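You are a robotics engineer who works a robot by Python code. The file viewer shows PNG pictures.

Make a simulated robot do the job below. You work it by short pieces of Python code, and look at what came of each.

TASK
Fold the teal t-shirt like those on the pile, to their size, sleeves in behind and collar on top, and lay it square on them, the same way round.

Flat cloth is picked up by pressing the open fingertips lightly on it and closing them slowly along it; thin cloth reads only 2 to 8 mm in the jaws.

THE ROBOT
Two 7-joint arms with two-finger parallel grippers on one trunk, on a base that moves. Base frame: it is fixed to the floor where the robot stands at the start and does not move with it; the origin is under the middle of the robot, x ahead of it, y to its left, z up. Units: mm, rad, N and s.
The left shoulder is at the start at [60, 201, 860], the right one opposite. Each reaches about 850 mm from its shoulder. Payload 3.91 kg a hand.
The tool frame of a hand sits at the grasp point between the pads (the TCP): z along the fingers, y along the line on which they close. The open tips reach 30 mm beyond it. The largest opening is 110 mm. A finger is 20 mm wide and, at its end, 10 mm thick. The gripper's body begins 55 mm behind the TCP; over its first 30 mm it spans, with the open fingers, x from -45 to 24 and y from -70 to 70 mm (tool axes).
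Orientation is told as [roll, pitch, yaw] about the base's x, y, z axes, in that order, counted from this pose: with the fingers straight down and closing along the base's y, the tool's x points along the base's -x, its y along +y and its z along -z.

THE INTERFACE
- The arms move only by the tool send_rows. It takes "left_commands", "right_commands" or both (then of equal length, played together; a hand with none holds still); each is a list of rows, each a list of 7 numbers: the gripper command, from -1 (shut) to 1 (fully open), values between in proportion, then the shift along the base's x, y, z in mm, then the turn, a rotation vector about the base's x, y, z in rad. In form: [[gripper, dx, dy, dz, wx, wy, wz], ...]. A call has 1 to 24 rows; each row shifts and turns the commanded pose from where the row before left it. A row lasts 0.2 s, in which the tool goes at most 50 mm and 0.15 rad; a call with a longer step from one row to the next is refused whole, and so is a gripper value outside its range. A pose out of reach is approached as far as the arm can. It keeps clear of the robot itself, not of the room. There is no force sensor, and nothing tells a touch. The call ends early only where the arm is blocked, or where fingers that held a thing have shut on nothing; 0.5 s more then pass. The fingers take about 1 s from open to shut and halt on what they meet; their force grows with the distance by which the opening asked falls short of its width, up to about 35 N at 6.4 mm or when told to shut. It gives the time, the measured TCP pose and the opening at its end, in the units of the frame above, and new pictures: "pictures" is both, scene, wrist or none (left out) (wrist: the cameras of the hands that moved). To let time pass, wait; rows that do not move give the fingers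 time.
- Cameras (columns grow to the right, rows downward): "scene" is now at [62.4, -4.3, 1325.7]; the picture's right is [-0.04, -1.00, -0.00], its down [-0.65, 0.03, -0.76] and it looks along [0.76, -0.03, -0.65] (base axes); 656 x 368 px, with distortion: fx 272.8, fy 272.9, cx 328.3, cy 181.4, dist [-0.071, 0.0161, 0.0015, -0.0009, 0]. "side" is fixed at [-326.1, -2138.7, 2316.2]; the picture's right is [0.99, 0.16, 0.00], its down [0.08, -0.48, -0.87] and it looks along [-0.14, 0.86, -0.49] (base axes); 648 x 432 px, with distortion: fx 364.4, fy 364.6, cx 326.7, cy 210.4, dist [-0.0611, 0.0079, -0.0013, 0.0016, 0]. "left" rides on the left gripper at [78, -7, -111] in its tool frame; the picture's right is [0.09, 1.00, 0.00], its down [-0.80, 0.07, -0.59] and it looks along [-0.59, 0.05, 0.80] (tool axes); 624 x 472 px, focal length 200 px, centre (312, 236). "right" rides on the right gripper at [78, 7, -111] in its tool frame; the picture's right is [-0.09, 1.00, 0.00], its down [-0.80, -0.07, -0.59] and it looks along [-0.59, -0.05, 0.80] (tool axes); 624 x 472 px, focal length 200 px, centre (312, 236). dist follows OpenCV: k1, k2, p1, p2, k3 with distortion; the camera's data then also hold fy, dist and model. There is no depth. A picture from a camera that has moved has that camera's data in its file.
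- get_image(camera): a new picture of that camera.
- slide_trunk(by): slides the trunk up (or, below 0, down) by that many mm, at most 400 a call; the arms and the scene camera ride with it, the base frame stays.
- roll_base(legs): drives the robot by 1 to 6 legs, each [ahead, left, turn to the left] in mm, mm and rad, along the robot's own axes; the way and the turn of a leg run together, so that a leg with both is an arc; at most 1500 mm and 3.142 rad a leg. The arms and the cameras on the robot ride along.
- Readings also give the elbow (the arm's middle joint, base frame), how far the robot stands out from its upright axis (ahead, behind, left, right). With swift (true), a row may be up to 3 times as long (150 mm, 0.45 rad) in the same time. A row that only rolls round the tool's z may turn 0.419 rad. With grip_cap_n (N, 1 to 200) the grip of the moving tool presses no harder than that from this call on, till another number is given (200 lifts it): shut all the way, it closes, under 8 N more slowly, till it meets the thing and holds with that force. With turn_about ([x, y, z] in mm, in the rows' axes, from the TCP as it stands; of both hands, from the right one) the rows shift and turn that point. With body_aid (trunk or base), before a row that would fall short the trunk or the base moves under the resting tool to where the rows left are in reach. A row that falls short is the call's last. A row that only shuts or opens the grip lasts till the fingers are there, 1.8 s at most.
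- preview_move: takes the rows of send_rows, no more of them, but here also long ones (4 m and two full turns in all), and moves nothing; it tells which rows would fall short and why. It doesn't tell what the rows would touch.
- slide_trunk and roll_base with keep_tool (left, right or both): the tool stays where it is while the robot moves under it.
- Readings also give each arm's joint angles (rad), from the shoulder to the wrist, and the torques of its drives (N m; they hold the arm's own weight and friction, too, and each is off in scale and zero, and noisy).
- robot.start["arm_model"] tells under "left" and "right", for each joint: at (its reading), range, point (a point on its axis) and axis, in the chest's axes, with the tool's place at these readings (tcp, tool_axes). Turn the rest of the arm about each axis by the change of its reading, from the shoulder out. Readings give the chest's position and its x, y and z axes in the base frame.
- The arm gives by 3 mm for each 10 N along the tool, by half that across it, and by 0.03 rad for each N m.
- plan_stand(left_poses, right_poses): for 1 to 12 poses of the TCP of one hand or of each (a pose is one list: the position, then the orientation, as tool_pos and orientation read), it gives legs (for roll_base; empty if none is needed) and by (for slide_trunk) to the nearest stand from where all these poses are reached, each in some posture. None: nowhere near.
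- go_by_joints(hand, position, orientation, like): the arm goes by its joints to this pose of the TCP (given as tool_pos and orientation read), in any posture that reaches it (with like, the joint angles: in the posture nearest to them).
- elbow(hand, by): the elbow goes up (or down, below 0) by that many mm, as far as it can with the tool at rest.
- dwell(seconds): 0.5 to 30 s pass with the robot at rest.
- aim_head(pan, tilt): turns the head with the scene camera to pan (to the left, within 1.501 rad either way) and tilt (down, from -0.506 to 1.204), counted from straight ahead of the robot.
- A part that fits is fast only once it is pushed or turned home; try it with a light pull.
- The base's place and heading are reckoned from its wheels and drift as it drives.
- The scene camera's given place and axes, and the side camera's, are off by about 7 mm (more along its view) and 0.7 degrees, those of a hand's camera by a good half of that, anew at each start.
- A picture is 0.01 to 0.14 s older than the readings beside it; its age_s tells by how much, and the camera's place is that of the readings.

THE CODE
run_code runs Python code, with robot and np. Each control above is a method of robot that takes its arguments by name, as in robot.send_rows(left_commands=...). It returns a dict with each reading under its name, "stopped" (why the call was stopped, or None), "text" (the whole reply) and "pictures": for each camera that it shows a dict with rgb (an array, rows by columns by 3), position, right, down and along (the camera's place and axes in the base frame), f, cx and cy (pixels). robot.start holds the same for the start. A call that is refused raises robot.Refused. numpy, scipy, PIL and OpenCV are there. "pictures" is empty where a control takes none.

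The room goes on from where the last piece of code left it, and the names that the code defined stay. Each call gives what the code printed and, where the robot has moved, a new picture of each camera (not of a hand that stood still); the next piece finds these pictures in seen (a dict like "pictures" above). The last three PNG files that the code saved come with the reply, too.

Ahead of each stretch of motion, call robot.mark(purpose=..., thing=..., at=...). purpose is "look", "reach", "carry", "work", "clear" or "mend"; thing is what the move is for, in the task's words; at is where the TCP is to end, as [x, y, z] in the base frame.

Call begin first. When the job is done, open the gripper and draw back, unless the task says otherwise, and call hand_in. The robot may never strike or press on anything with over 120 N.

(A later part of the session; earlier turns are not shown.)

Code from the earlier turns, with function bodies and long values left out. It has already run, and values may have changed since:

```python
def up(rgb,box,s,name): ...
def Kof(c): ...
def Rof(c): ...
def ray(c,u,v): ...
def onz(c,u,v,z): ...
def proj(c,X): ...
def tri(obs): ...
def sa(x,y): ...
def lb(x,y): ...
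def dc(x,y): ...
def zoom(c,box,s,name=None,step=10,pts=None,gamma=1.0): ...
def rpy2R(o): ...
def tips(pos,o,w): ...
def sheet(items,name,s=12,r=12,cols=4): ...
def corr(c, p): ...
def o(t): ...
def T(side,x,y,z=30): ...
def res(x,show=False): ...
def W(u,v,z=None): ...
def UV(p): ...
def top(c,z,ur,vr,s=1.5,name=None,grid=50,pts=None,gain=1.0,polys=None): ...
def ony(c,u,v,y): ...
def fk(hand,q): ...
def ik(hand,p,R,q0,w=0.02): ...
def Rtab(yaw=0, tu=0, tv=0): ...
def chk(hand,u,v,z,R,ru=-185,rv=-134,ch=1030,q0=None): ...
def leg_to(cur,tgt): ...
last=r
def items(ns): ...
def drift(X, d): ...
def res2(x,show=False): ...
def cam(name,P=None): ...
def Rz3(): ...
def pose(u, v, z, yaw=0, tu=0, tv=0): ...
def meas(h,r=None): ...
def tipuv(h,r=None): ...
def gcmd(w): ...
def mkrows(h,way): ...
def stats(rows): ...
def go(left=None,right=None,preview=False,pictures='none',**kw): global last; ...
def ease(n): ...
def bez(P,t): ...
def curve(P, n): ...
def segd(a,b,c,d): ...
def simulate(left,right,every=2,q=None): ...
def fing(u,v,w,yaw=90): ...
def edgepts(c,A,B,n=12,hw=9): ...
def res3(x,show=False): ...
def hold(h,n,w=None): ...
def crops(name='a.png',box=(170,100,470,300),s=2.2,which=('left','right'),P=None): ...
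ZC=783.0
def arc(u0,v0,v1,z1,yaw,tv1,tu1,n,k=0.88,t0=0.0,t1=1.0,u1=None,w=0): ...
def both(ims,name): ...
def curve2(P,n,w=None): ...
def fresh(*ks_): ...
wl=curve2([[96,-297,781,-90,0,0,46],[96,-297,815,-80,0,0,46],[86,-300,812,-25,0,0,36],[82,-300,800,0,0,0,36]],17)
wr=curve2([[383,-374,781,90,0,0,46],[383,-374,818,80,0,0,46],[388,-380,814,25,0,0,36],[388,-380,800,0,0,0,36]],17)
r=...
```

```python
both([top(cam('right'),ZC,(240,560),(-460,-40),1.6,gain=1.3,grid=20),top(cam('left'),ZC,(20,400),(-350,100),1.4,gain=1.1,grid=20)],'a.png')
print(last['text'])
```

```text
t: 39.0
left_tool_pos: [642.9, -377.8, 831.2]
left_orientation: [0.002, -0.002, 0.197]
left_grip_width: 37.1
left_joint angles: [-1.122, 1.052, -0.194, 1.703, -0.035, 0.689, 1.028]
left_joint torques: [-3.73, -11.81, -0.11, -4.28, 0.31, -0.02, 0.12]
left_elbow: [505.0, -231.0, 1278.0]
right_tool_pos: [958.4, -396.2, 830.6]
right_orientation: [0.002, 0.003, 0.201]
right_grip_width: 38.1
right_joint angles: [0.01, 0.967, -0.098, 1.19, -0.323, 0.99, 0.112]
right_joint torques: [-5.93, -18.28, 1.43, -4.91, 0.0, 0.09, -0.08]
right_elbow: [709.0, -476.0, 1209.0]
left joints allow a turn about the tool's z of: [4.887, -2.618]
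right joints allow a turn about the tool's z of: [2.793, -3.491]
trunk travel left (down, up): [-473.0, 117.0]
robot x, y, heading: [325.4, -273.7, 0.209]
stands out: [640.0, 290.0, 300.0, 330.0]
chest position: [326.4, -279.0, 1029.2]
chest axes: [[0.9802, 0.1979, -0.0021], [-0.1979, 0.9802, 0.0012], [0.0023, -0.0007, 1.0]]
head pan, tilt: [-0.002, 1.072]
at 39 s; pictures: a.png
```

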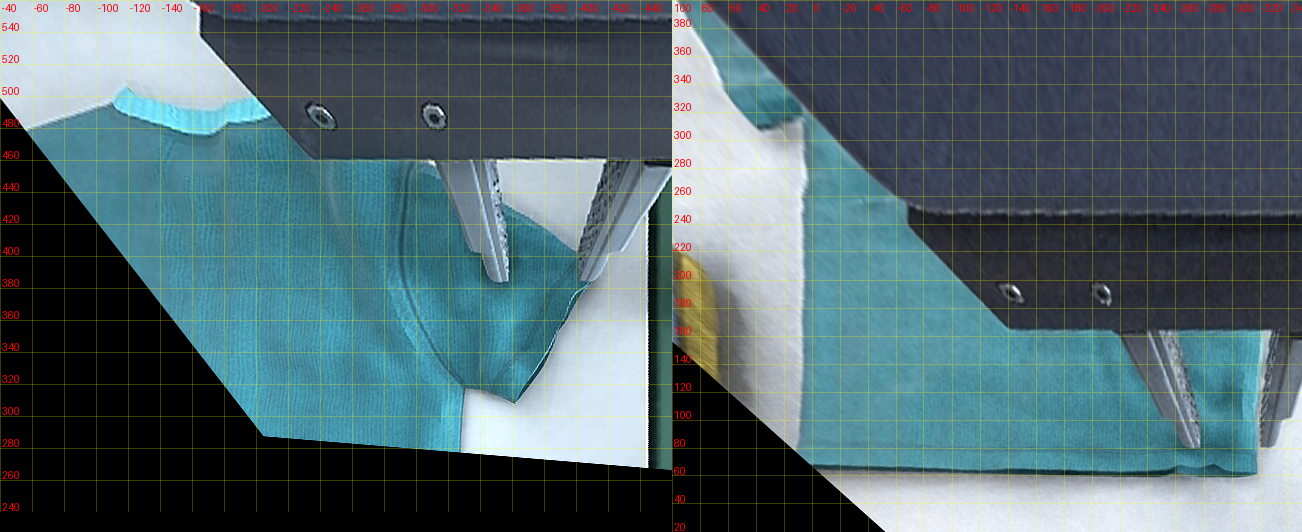

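```python
def pinchQ(u,v0,v1,w0,z,yaw=0,u1=None,zs=(792,785),tv=0,tu=0,n=7):
    u1=u if u1 is None else u1
    way=[(pose(u,v0,zz,yaw,tu,tv),w0) for zz in zs]+[(pose(u,v0,z,yaw,tu,tv),w0)]*2
    ws=list(np.linspace(w0,4,n+1)[1:])+[0,0,0]
    fr=[0]+[1-(w-4)/(w0-4) if w>0 else 1 for w in ws[:-1]]
    return way+[(pose(u+(u1-u)*f,v0+(v1-v0)*f,z,yaw,tu,tv),w) for w,f in zip(ws,fr)]
wl=pinchQ(81,-296,-288,32,779.3,n=6); wr=pinchQ(389,-377,-371,36,779.3,n=6)
r=go(wl,wr); crops();
```

```text
{'left_commands': (13, np.float64(9.0), np.float64(0.0)), 'right_commands': (13, np.float64(8.6), np.float64(0.0))}
left tip [  79.3 -289.   782.6] err [-1.4 -1.3  3.3] [-0.     0.002 -0.001] w 3.7 tq [-2.27, -10.55, -0.73, -2.06, 0.03, 0.29, 0.02]
right tip [ 387.8 -371.3  782.6] err [-1.1 -0.4  3.3] [-0.002  0.002 -0.001] w 3.1 tq [-5.9, -14.97, 1.6, -3.6, 0.28, -0.01, -0.04]
at 43 s; pictures: scene, right, left, side, a.png
```

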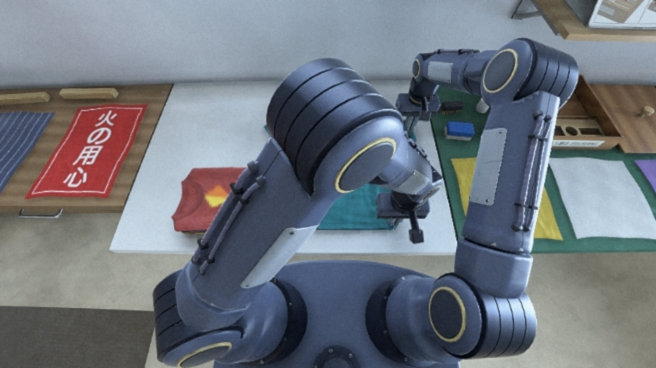

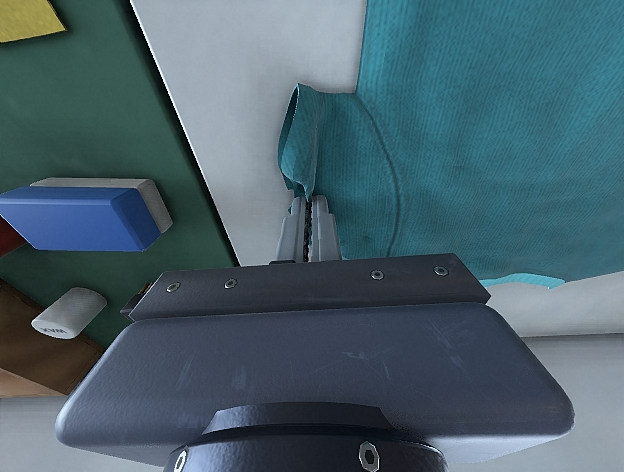

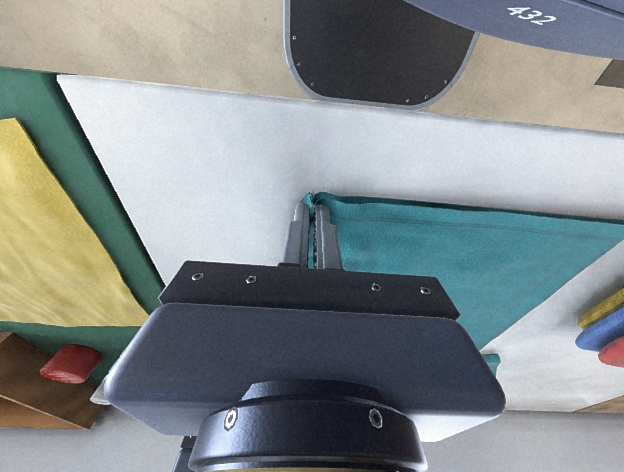

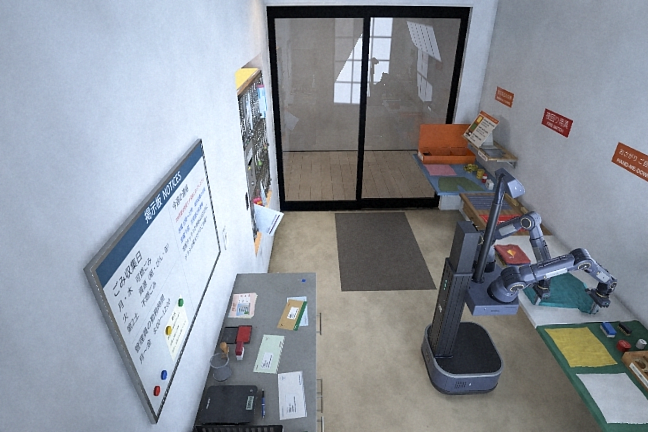

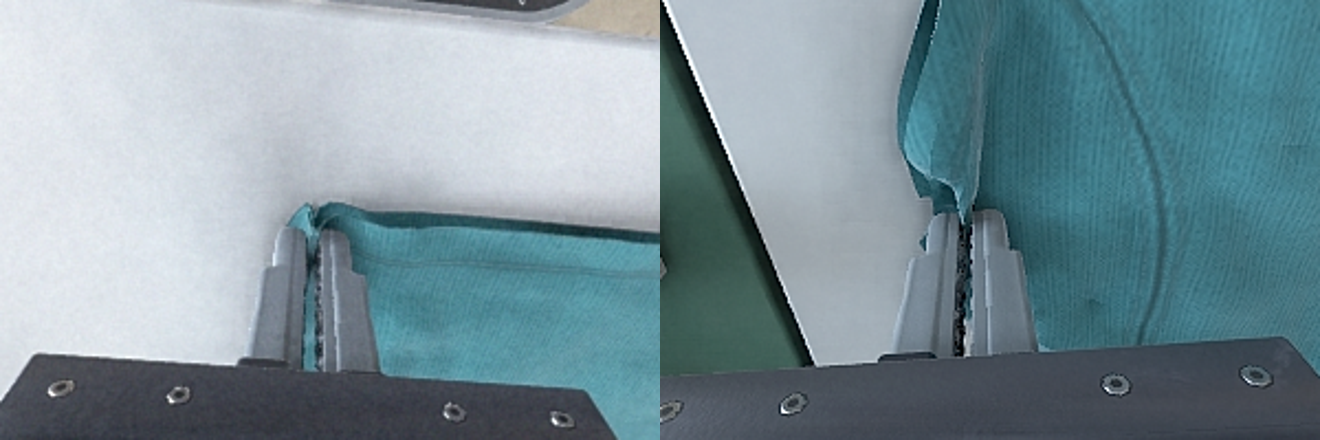

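```python
wl=curve2([[81,-288,783,0,0,0],[81,-278,813,0,0,16],[81,-248,822,0,0,35],[81,-226,804,0,0,38]],16,0)
wr=curve2([[389,-371,783,0,0,0],[389,-305,868,0,0,10],[389,-245,935,0,-2,28],[389,-155,818,0,-6,33]],16,0)
r=go(wl,wr,preview=True)
if 'every row is in reach' in r['text']:
    robot.mark(purpose='work',thing='teal t-shirt, fold right side in',at=[float(x) for x in wr[-1][0][0]])
    r=go(wl,wr)
    F=fresh('left','right','scene')
    ref=[[(64,-249),(500,-257),(500,-77),(64,-69)]]
    both([top(cam('scene',F),ZC,(20,560),(-320,60),1.3,gain=1.2,polys=ref),top(cam('left',F),ZC,(20,560),(-320,-80),1.3,gain=1.1,polys=ref),top(cam('right',F),ZC,(20,560),(-320,60),1.3,gain=1.3,polys=ref)],'a.png')
    crops('b.png',P=F)
```

```text
{'left_commands': (16, np.float64(7.2), np.float64(0.062)), 'right_commands': (16, np.float64(20.3), np.float64(0.053))}
every row is in reach
{'left_commands': (16, np.float64(7.2), np.float64(0.062)), 'right_commands': (16, np.float64(20.3), np.float64(0.053))}
left tip [  79.4 -225.1  805.4] err [-1.8  0.5  1.4] [0.    0.    0.001] w 3.7 tq [-4.64, -8.99, 2.34, -1.16, 0.11, -0.57, 0.11]
right tip [ 387.3 -153.7  819. ] err [-1.7  0.9  1.1] [ 0.003  0.005 -0.004] w 3.1 tq [-5.61, -20.44, -0.62, -5.19, -0.59, 0.35, -0.04]
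at 47 s; pictures: scene, right, left, side, a.png, b.png
```

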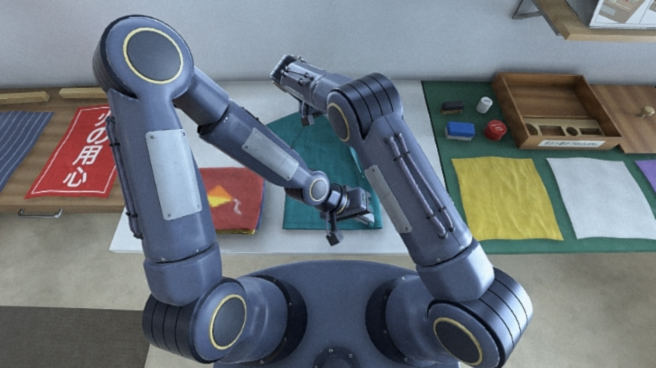

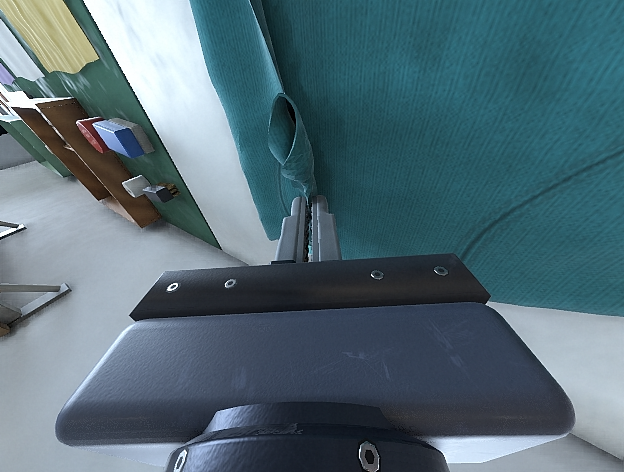

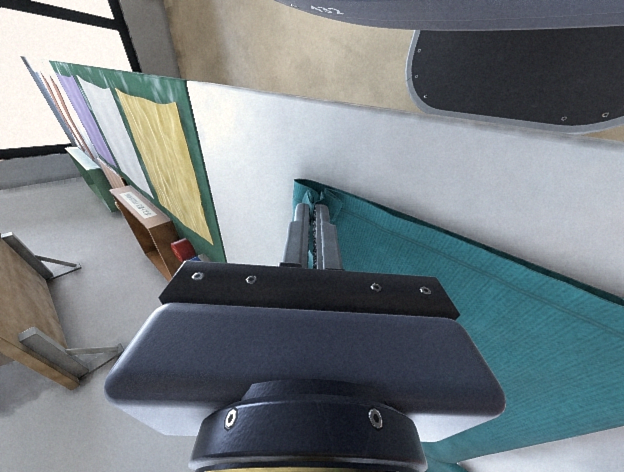

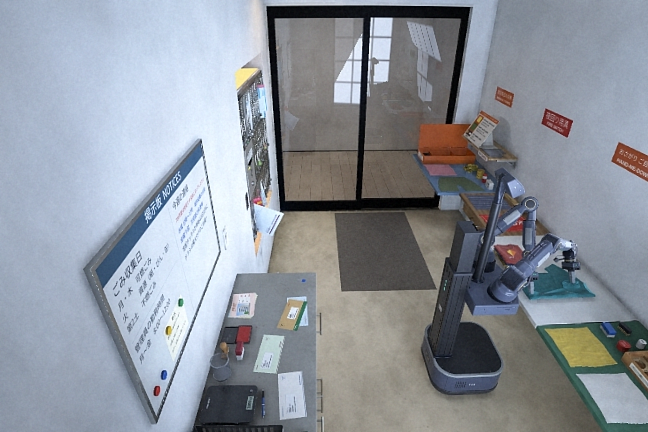

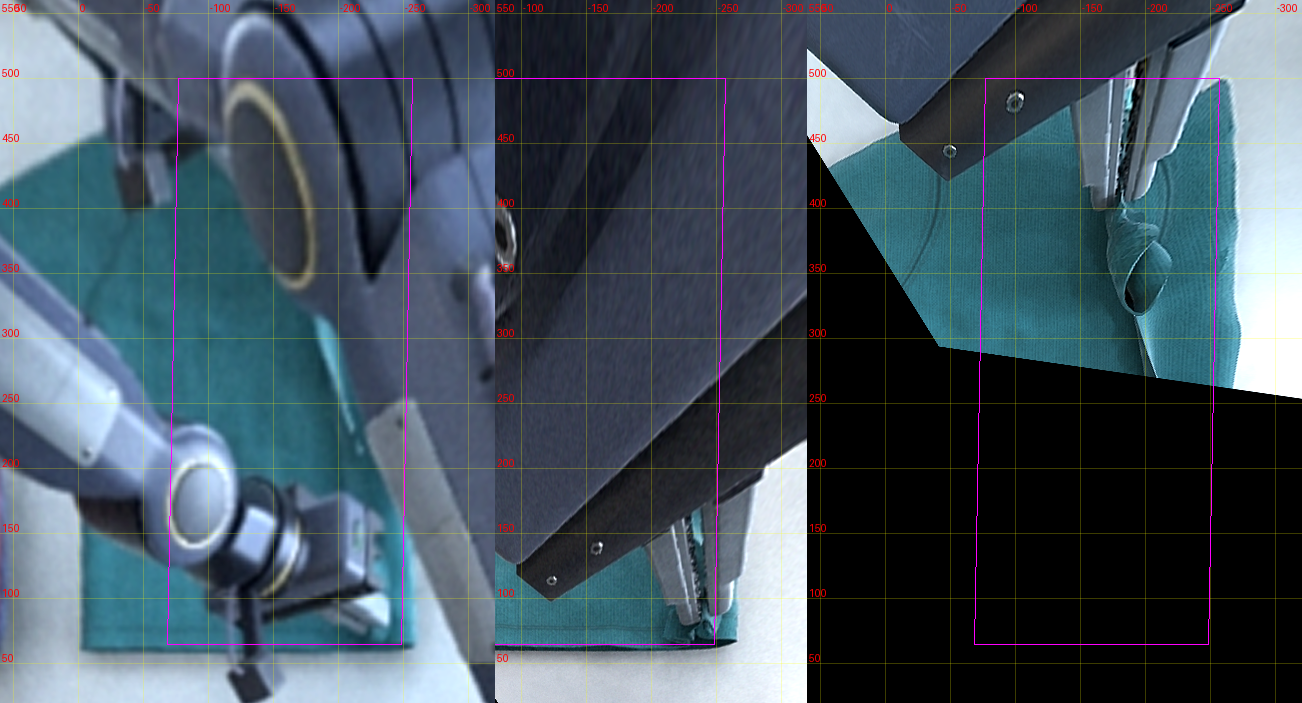

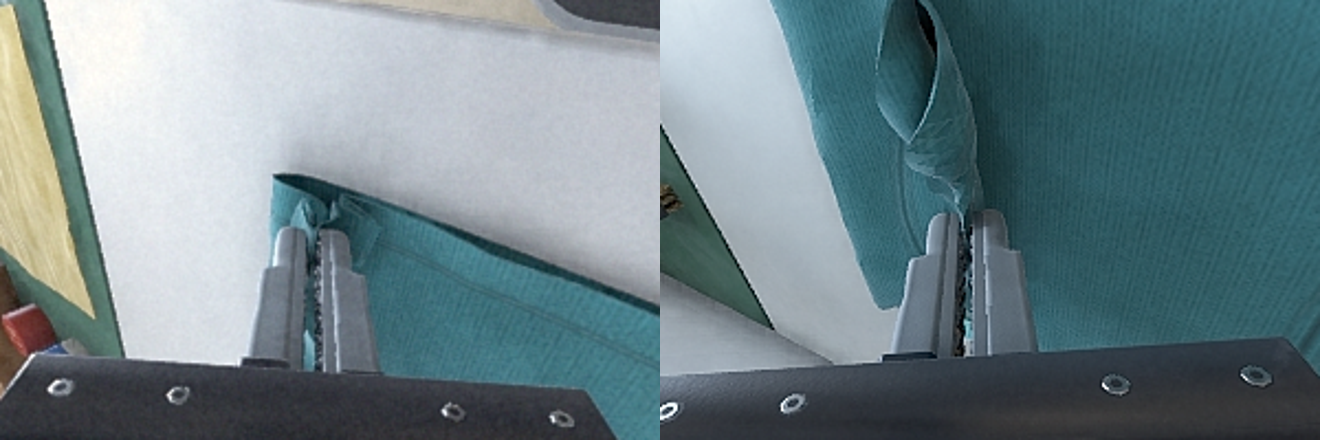

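```python
wl=[(pose(81,v,z,0,0,38),w) for v,z,w in[(-224,800,0),(-223,797,0),(-223,798,12),(-222,800,22),(-220,802,28),(-214,804,28),(-204,807,28),(-192,813,28),(-180,824,28)]]
wr=[(pose(389,v,z,0,-6,33),w) for v,z,w in[(-150,808,0),(-147,799,0),(-146,799,12),(-145,801,22),(-143,803,28),(-136,805,28),(-126,808,28),(-114,814,28),(-104,826,28)]]
r=go(wl,wr,preview=True)
if 'every row is in reach' in r['text']:
    robot.mark(purpose='clear',thing='teal t-shirt, right flap',at=[float(x) for x in wr[-1][0][0]])
    r=go(wl,wr)
    F=fresh('left','right','scene')
    crops('b.png',P=F,box=(170,60,470,300))
```

```text
{'left_commands': (9, np.float64(16.3), np.float64(0.0)), 'right_commands': (9, np.float64(15.6), np.float64(0.0))}
every row is in reach
{'left_commands': (9, np.float64(16.3), np.float64(0.0)), 'right_commands': (9, np.float64(15.6), np.float64(0.0))}
left tip [  79.3 -178.9  824.9] err [-2.   0.8  0.9] [-0.002 -0.     0.001] w 27.5 tq [-4.42, -8.34, 2.19, -1.08, 0.23, -0.55, 0.07]
right tip [ 387.  -102.7  826.5] err [-2.3  0.8  0.6] [0.002 0.001 0.005] w 27.9 tq [-5.82, -21.73, -0.8, -5.48, -0.58, 0.28, 0.01]
at 49 s; pictures: scene, right, left, side, b.png
```

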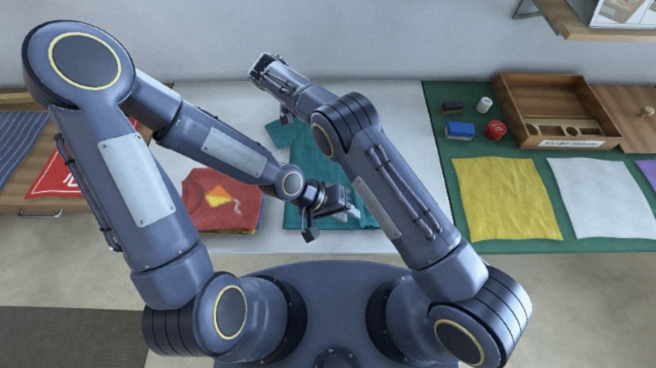

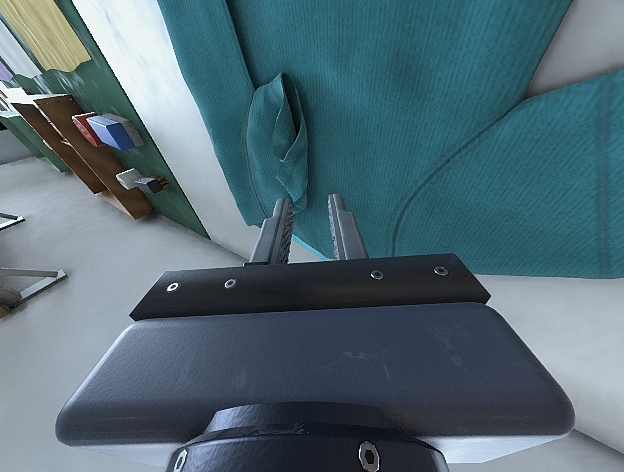

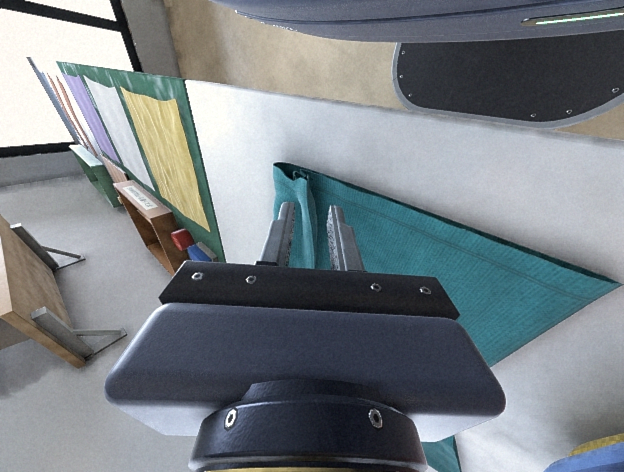

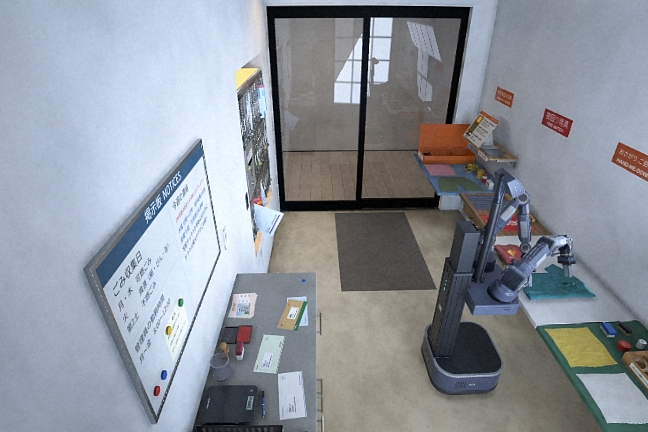

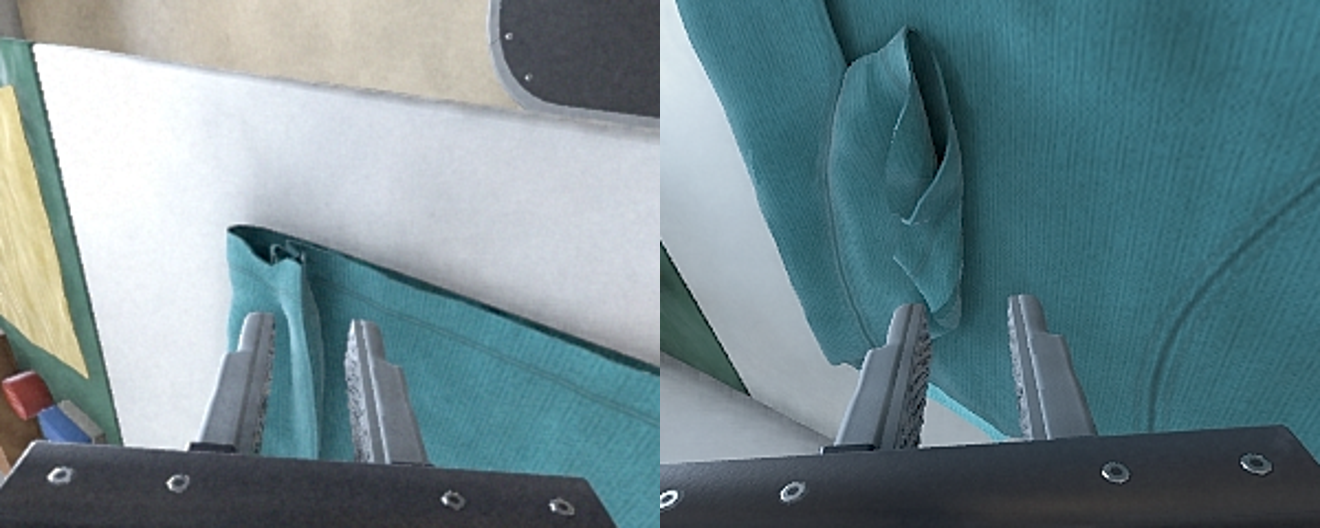

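```python
both([top(cam('right'),ZC+5,(260,520),(-290,-60),2.6,gain=1.5,grid=20),top(cam('left'),ZC+4,(40,220),(-290,-140),3.7,gain=1.3,grid=20)],'a.png')
both([zoom(seen['left'],(255,150,355,270),6,step=0,gamma=.7),zoom(seen['right'],(200,50,340,270),3.3,step=0,gamma=.65)],'b.png')
top(cam('scene'),ZC,(20,560),(-320,120),1.6,'c.png',gain=1.3)
```

```text
at 49 s; pictures: a.png, b.png, c.png
```

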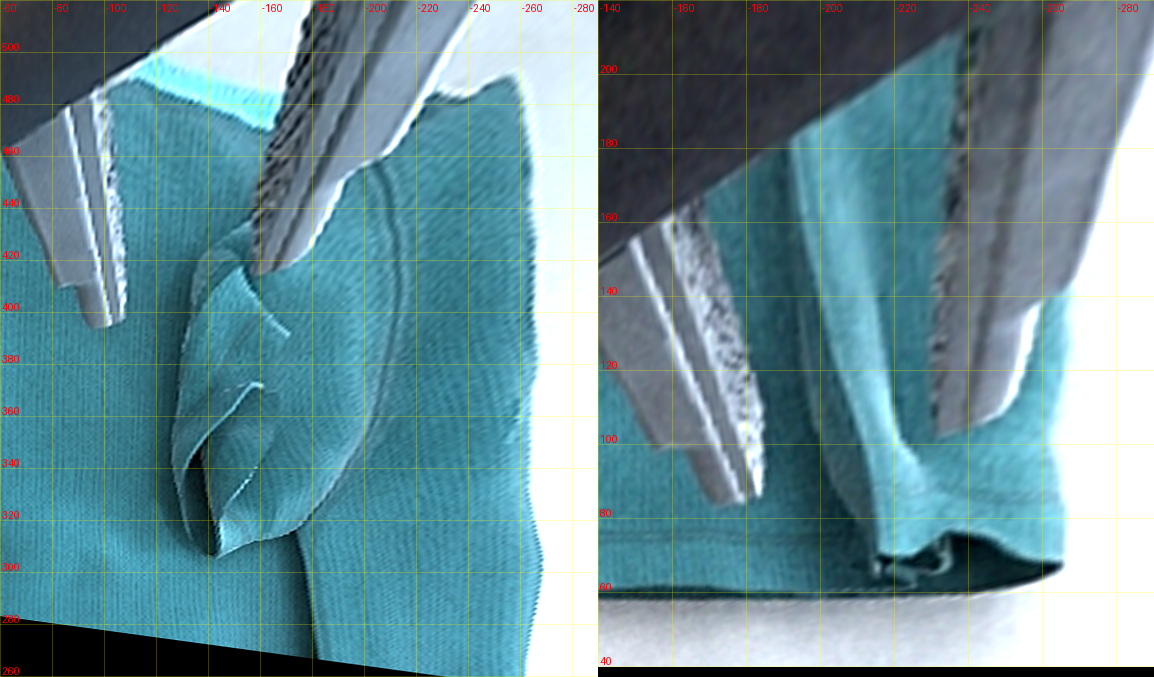

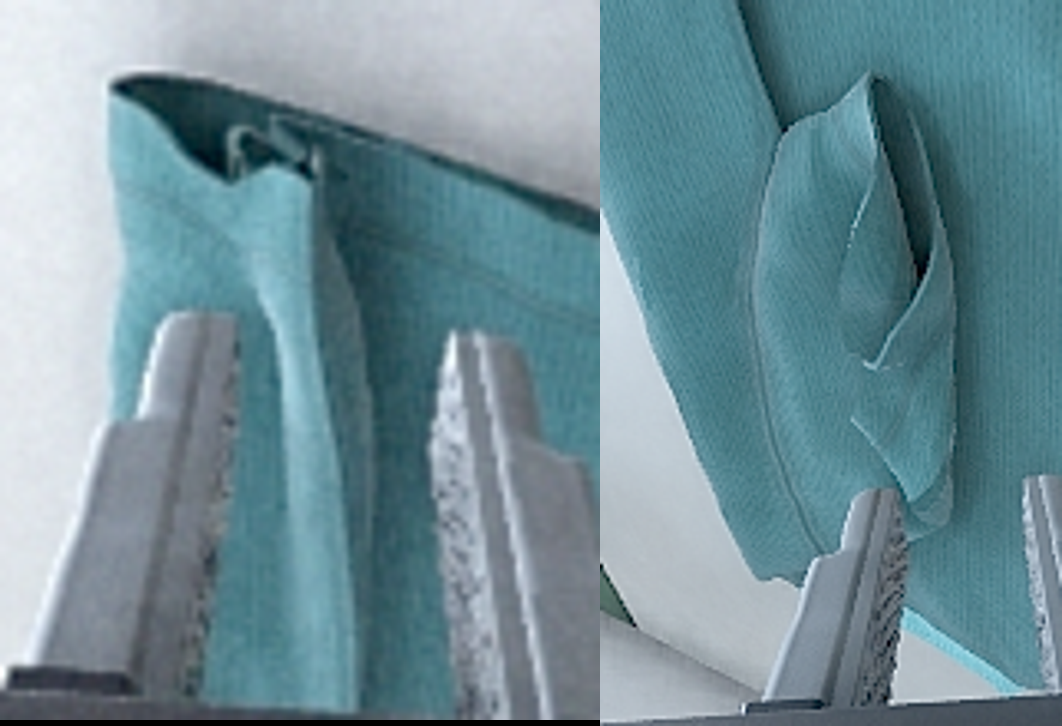

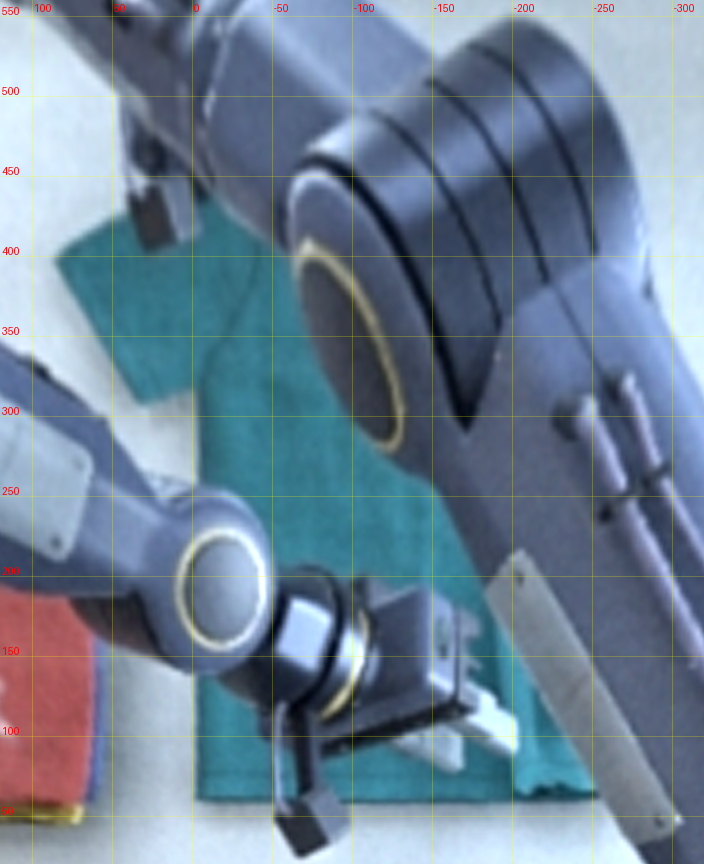

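```python
wl=curve2([[81,-180,824,0,0,38,28],[85,-110,880,0,0,28,30],[130,30,920,0,0,5,34],[240,70,910,0,0,0,36]],11)
wr=curve2([[389,-104,826,0,-6,33,28],[385,-120,880,0,-4,22,30],[330,-290,910,0,0,5,32],[220,-290,900,0,0,0,32]],11)
wl2=curve2([[240,70,910,0,0,0,36],[330,85,900,0,0,0,36],[395,55,860,0,0,0,36],[395,52,800,0,0,0,36]],11)
wr2=curve2([[220,-290,900,0,0,0,32],[120,-280,890,0,0,0,32],[82,-50,870,0,0,0,32],[81,-24,800,0,0,0,32]],11)
simulate(wl+wl2,wr+wr2,every=2)
r=go(wl+wl2,wr+wr2,preview=True)
if 'every row is in reach' in r['text']:
    robot.mark(purpose='reach',thing='teal t-shirt, left sleeve and hem corner',at=[float(x) for x in pose(395,52,780)[0]])
    r=go(wl,wr)
    F=fresh('left','right','scene')
    ref=[[(61,-257),(500,-260),(500,-80),(61,-77)]]
    top(cam('scene',F),ZC,(20,560),(-320,140),1.7,'a.png',gain=1.3,polys=ref)
    both([top(cam('left',F),ZC,(20,400),(-280,100),1.6,gain=1.1,polys=ref),top(cam('right',F),ZC,(20,400),(-320,60),1.6,gain=1.3,polys=ref)],'b.png')
```

```text
0 d 153 [np.float64(0.0), np.float64(0.0)] [ 0.   0.7  0.4  2.4 -0.2  0.1  0.5] [-0.6  1.5 -0.3  0.6 -0.5  1.5  0.7]
2 d 189 [np.float64(0.0), np.float64(0.0)] [ 0.1  0.5  0.5  2.3 -0.2  0.3  0.5] [-0.6  1.3 -0.2  0.8 -0.5  1.4  0.7]
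4 d 242 [np.float64(0.0), np.float64(0.0)] [ 0.1  0.3  0.4  2.3 -0.3  0.6  0.5] [-0.5  1.  -0.2  1.2 -0.5  1.2  0.6]
6 d 293 [np.float64(0.0), np.float64(0.0)] [ 0.1  0.3  0.3  2.1 -0.4  0.8  0.5] [-0.4  0.8 -0.2  1.5 -0.4  1.1  0.5]
8 d 336 [np.float64(0.0), np.float64(0.0)] [ 0.1  0.4  0.3  1.9 -0.5  1.   0.5] [-0.3  0.6 -0.1  1.7 -0.4  1.   0.4]
10 d 361 [np.float64(0.0), np.float64(0.0)] [ 0.1  0.5  0.2  1.8 -0.5  1.   0.4] [-0.3  0.5 -0.1  1.9 -0.4  0.9  0.4]
12 d 361 [np.float64(0.0), np.float64(0.0)] [ 0.1  0.6  0.2  1.7 -0.6  1.1  0.4] [-0.4  0.4 -0.1  2.  -0.4  0.9  0.5]
14 d 342 [np.float64(0.0), np.float64(0.0)] [ 0.1  0.7  0.2  1.5 -0.6  1.1  0.4] [-0.5  0.5 -0.1  2.1 -0.4  0.8  0.7]
16 d 290 [np.float64(0.0), np.float64(0.0)] [ 0.1  0.8  0.2  1.3 -0.6  1.1  0.4] [-0.7  0.6 -0.1  2.1 -0.4  0.7  1. ]
18 d 208 [np.float64(0.0), np.float64(0.0)] [ 0.1  0.9  0.2  1.2 -0.6  1.1  0.3] [-0.9  0.8 -0.   2.  -0.3  0.7  1.1]
20 d 174 [np.float64(0.0), np.float64(0.0)] [ 0.1  1.   0.2  1.1 -0.6  1.1  0.3] [-0.9  0.9 -0.   1.9 -0.3  0.7  1.2]
21 d 171 [np.float64(0.0), np.float64(0.0)] [ 0.1  1.   0.2  1.1 -0.6  1.1  0.3] [-0.9  1.  -0.   1.9 -0.3  0.6  1.2]
{'left_commands': (22, np.float64(37.0), np.float64(0.09)), 'right_commands': (22, np.float64(45.8), np.float64(0.077))}
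every row is in reach
{'left_commands': (11, np.float64(37.0), np.float64(0.09)), 'right_commands': (11, np.float64(38.5), np.float64(0.077))}
left tip [238.2  71.4 911.1] err [-2.1  1.   1.1] [ 0.    -0.002  0.003] w 36.7 tq [-4.3, -10.03, 2.0, -4.22, 0.23, -0.16, 0.08]
right tip [ 217.5 -288.9  901.1] err [-2.7  0.5  1.1] [ 0.005 -0.002  0.005] w 30.9 tq [-3.94, -10.0, 1.46, -4.25, -0.01, 0.01, 0.02]
at 52 s; pictures: scene, right, left, side, a.png, b.png
```

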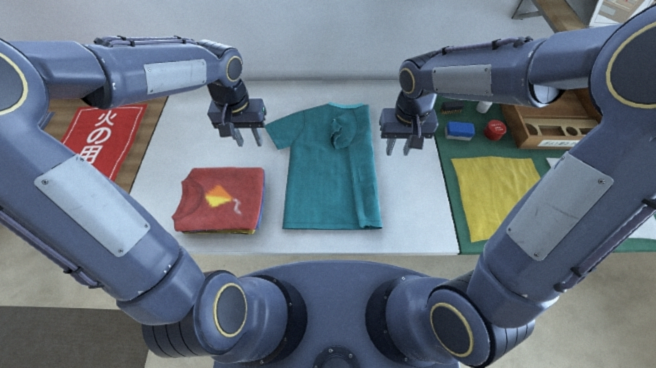

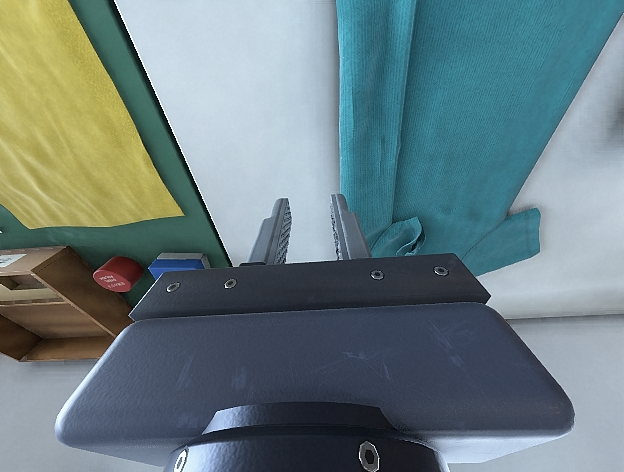

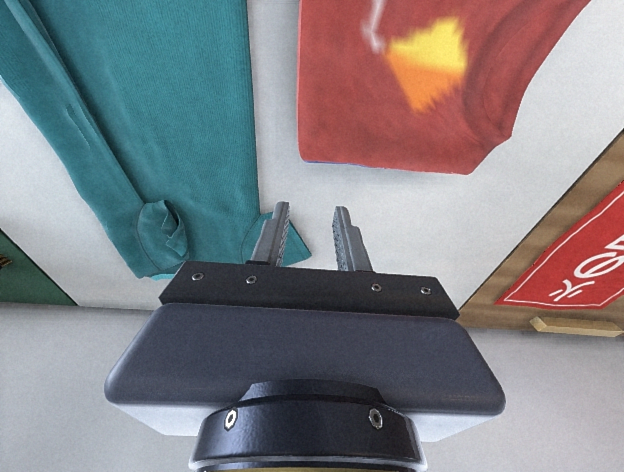

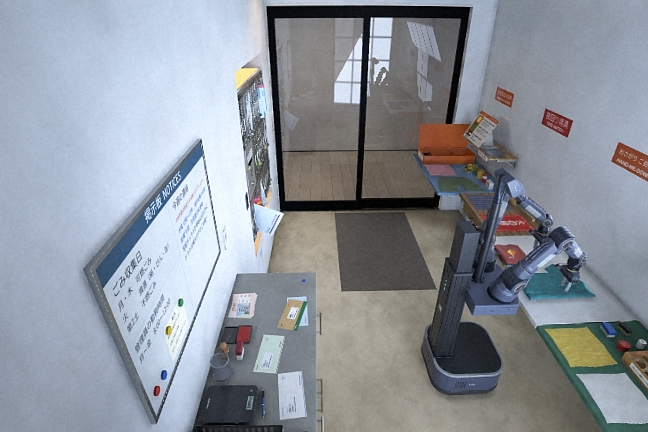

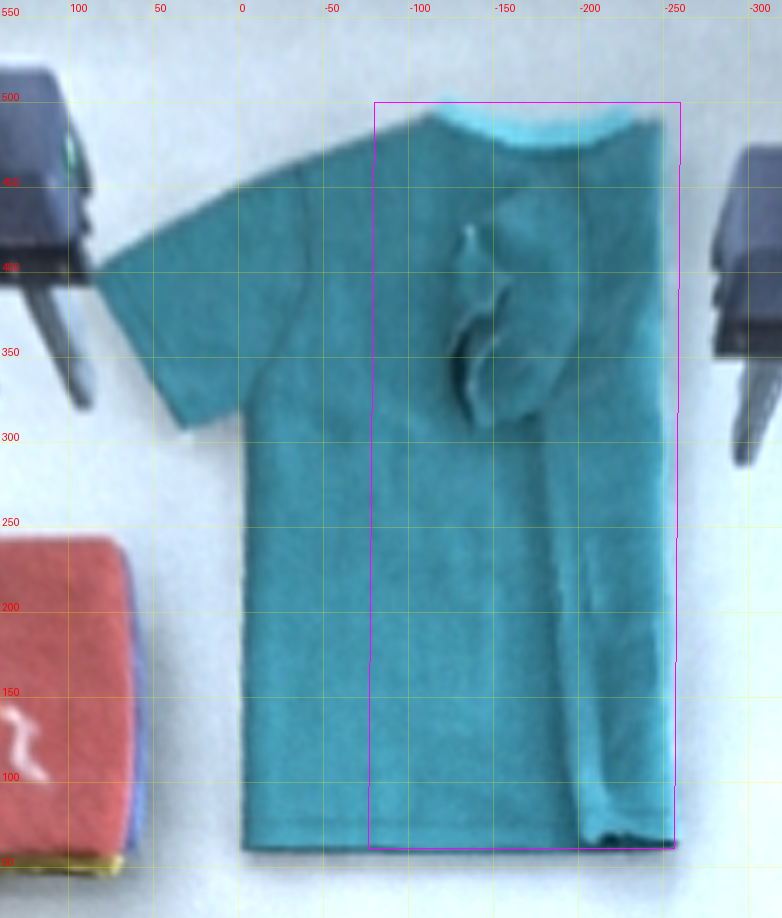

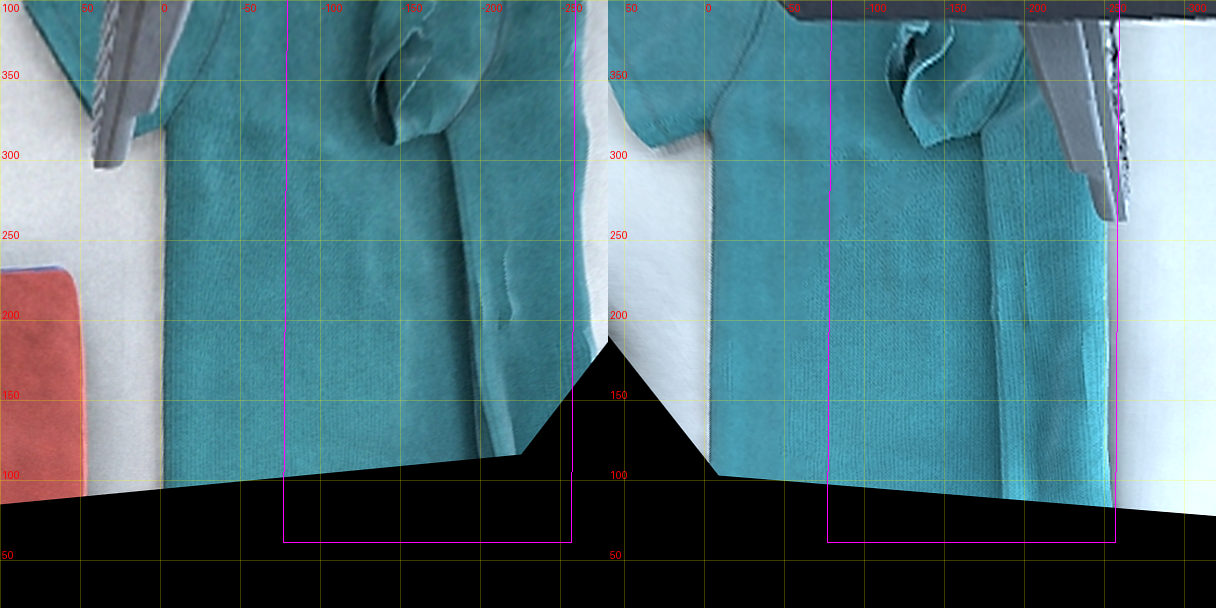

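```python
wl2=curve2([[240,70,910,0,0,0,36],[330,80,900,0,0,0,36],[396,55,860,0,0,0,36],[397,50,797,0,0,0,36]],11)
wr2=curve2([[220,-290,900,0,0,0,32],[120,-280,890,0,0,0,32],[82,-50,870,0,0,0,32],[81,-25,797,0,0,0,32]],11)
r=go(wl2,wr2)
F=fresh('left','right')
both([top(cam('left',F),ZC,(280,480),(-80,140),2.6,gain=1.1,grid=20,polys=fing(396,51,36,0)),top(cam('right',F),ZC,(20,200),(-140,60),2.6,gain=1.3,grid=20,polys=fing(80,-24,32,0))],'a.png')
```

```text
{'left_commands': (11, np.float64(24.5), np.float64(0.0)), 'right_commands': (11, np.float64(45.8), np.float64(0.0))}
left tip [395.5  51.4 798. ] err [-1.8  1.1  1. ] [ 0.    -0.002  0.003] w 36.7 tq [-6.38, -15.16, 2.0, -4.45, 0.15, -0.16, 0.09]
right tip [ 78.7 -22.9 798. ] err [-2.7  1.7  1. ] [-0.003 -0.001  0.003] w 30.9 tq [-2.72, -14.44, 0.94, -3.02, 0.04, 0.01, -0.04]
at 55 s; pictures: scene, right, left, side, a.png
```

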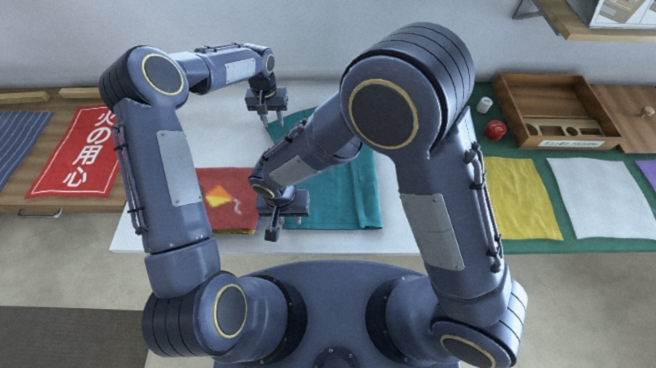

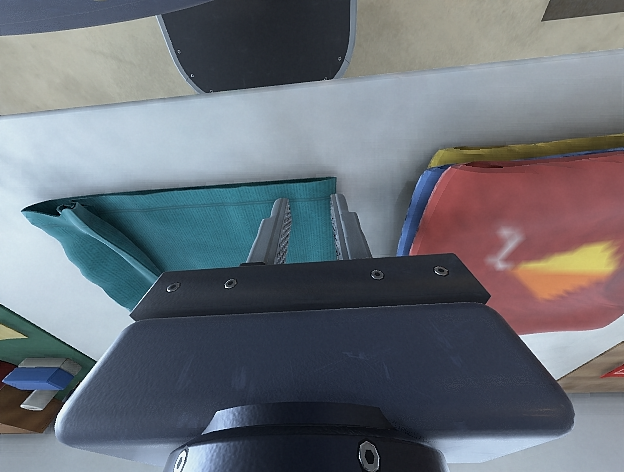

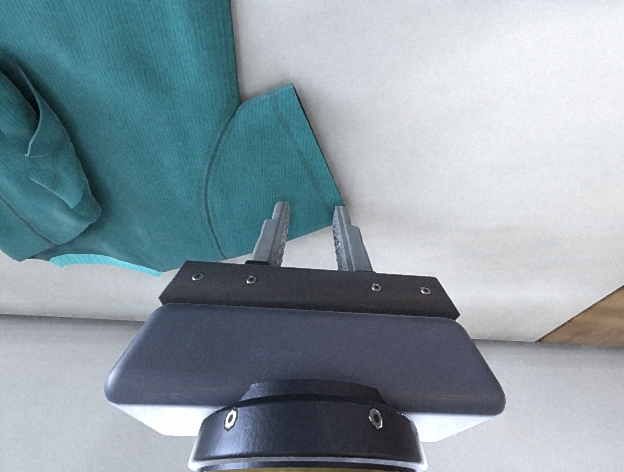

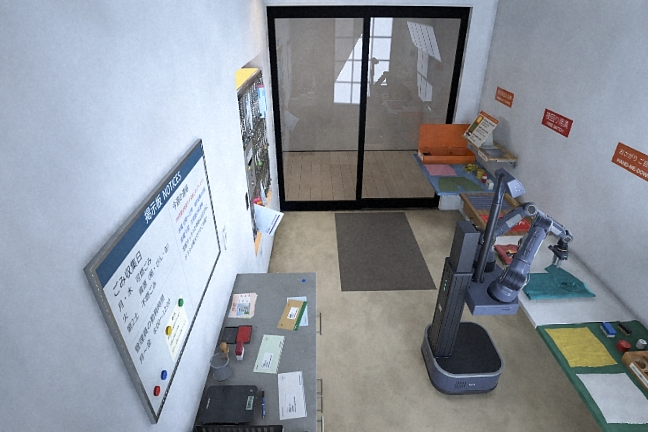

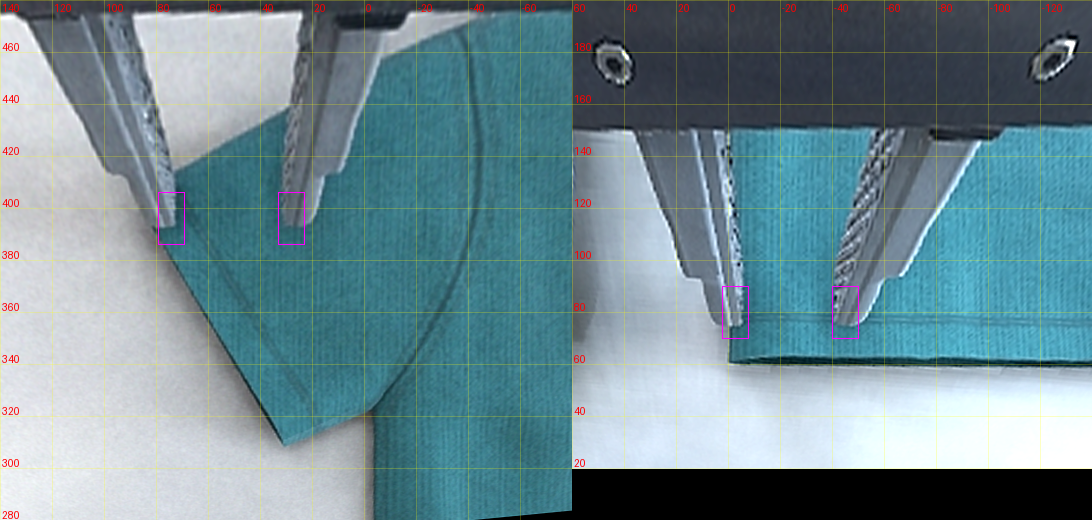

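```python
robot.mark(purpose='work',thing='teal t-shirt, pinch left sleeve and hem corner',at=[float(x) for x in pose(397,35,779.3)[0]])
wl=pinchQ(397,51,35,36,779.3,n=6,zs=(789,783)); wr=pinchQ(81,-24.5,-38,32,779.3,n=6,zs=(789,783))
r=go(wl,wr); F=crops();
both([top(cam('left',F),ZC,(280,480),(-220,100),1.9,gain=1.1,grid=20),top(cam('right',F),ZC,(20,200),(-280,40),1.9,gain=1.3,grid=20)],'b.png')
```

```text
{'left_commands': (13, np.float64(8.1), np.float64(0.0)), 'right_commands': (13, np.float64(8.0), np.float64(0.0))}
left tip [396.   37.6 782.7] err [-1.4  2.2  3.4] [0.005 0.003 0.001] w 3.4 tq [-6.55, -11.8, 2.21, -3.43, 0.5, -0.42, -0.01]
right tip [ 78.7 -35.  782.4] err [-2.9  2.5  3.1] [ 0.    -0.002  0.003] w 3.7 tq [-2.34, -12.13, 0.51, -1.7, 0.02, 0.26, -0.01]
at 58 s; pictures: scene, right, left, side, a.png, b.png
```

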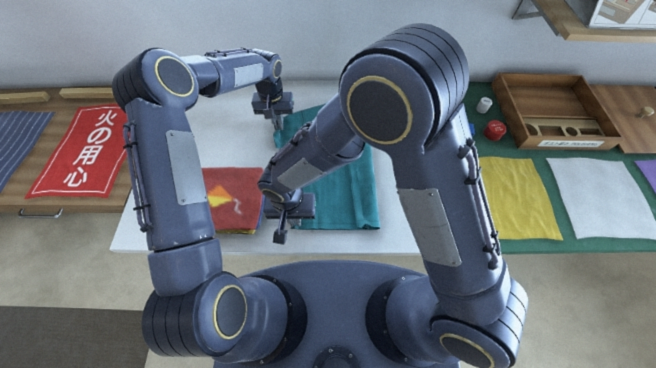

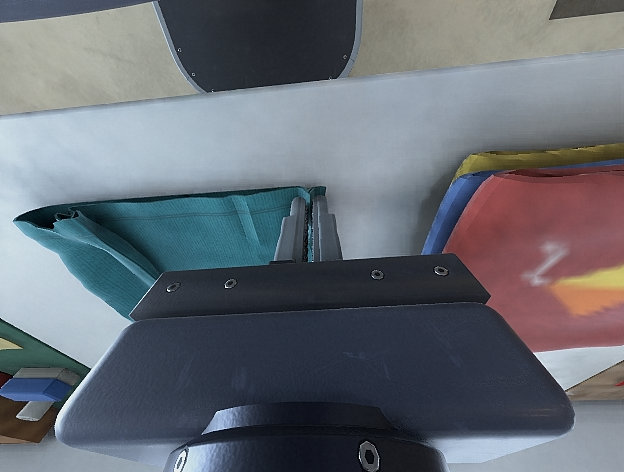

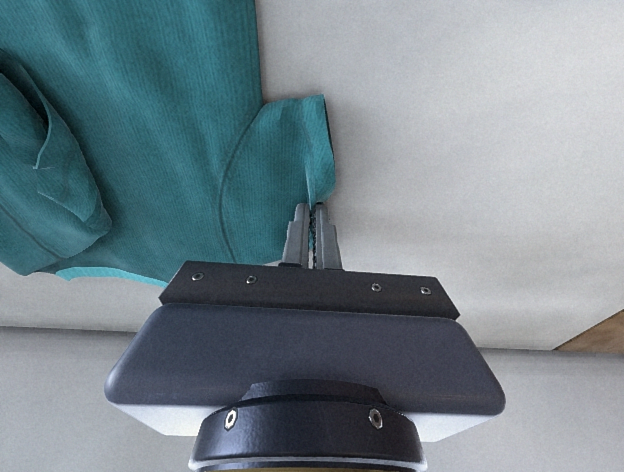

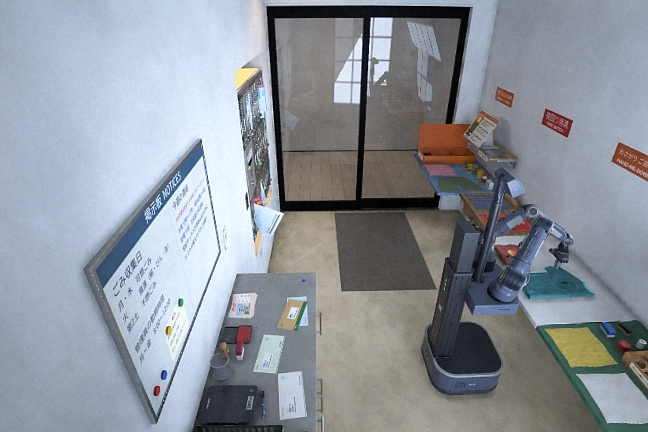

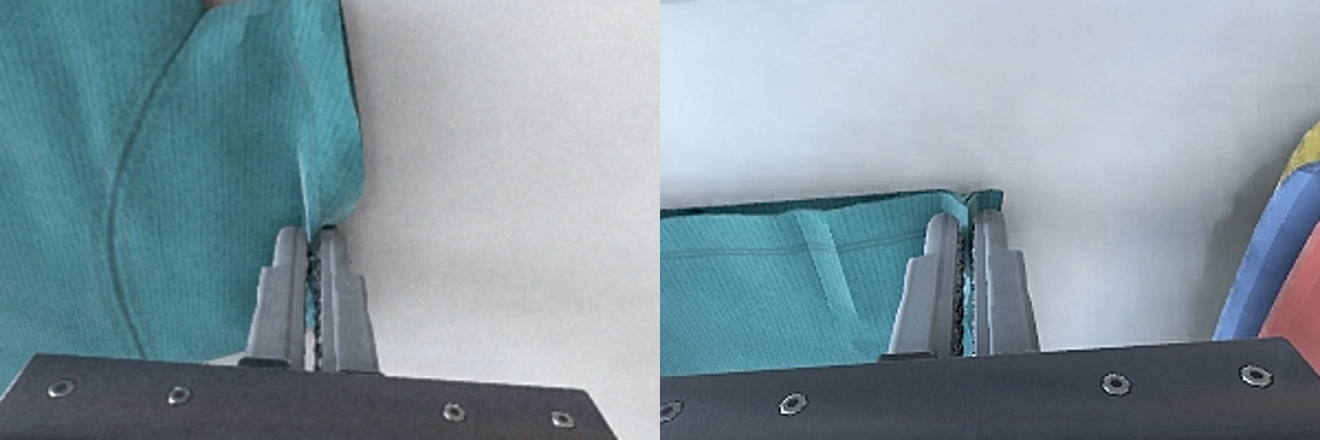

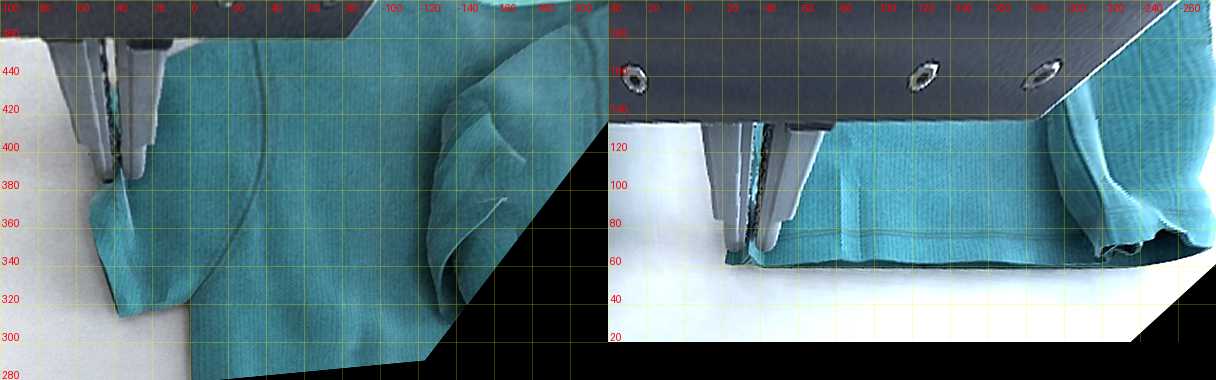

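```python
from scipy.interpolate import PchipInterpolator, CubicSpline
def spl(P,n,w=0):
    P=np.array(P,float); cs=CubicSpline(np.linspace(0,1,len(P)),P,bc_type='natural')
    return [(pose(*b[:6]),(b[6] if len(b)>6 else w)) for b in cs(ease(n))]
far=[(35,0,0),(15,24,4),(-10,50,9),(-38,75,15),(-63,88,21),(-84,86,26),(-104,72,30),(-128,49,33),(-146,32,33),(-156,23,33)]
near=[(-38,0,0),(-42,8,5),(-48,15,11),(-56,21,17),(-65,25,23),(-74,27,28),(-83,26,32),(-91,23,35),(-97,20,36),(-101,18,36)]
wl=spl([[397,v,ZC+h,0,-9*i/9,-t] for i,(v,h,t) in enumerate(far)],16)
wr=spl([[81,v,ZC+h,0,0,-t] for v,h,t in near],16)
r=go(wl,wr,preview=True)
if 'every row is in reach' in r['text']:
    robot.mark(purpose='work',thing='teal t-shirt, fold left side in',at=[float(x) for x in wl[-1][0][0]])
    r=go(wl,wr)
    F=fresh('left','right','scene')
    ref=[[(61,-254),(500,-248),(500,-70),(61,-74)]]
    both([top(cam('scene',F),ZC,(20,560),(-290,0),1.5,gain=1.2,polys=ref),top(cam('left',F),ZC+4,(20,560),(-290,0),1.5,gain=1.1,polys=ref),top(cam('right',F),ZC+4,(20,560),(-290,0),1.5,gain=1.3,polys=ref)],'a.png')
    crops('b.png',P=F,box=(170,60,470,300))
```

```text
{'left_commands': (16, np.float64(25.2), np.float64(0.074)), 'right_commands': (16, np.float64(8.5), np.float64(0.073))}
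every row is in reach
{'left_commands': (16, np.float64(25.2), np.float64(0.074)), 'right_commands': (16, np.float64(8.5), np.float64(0.073))}
left tip [ 395.3 -154.9  807.2] err [-2.   0.7  1.2] [-0.    -0.001 -0.002] w 3.1 tq [-6.17, -17.15, 0.06, -5.36, -0.59, 0.31, 0.06]
right tip [ 79.  -99.6 802.1] err [-2.2  0.9  1.1] [-0.    -0.    -0.001] w 3.7 tq [-3.78, -10.99, 2.7, -0.39, -0.01, -0.37, 0.02]
at 63 s; pictures: scene, right, left, side, a.png, b.png
```

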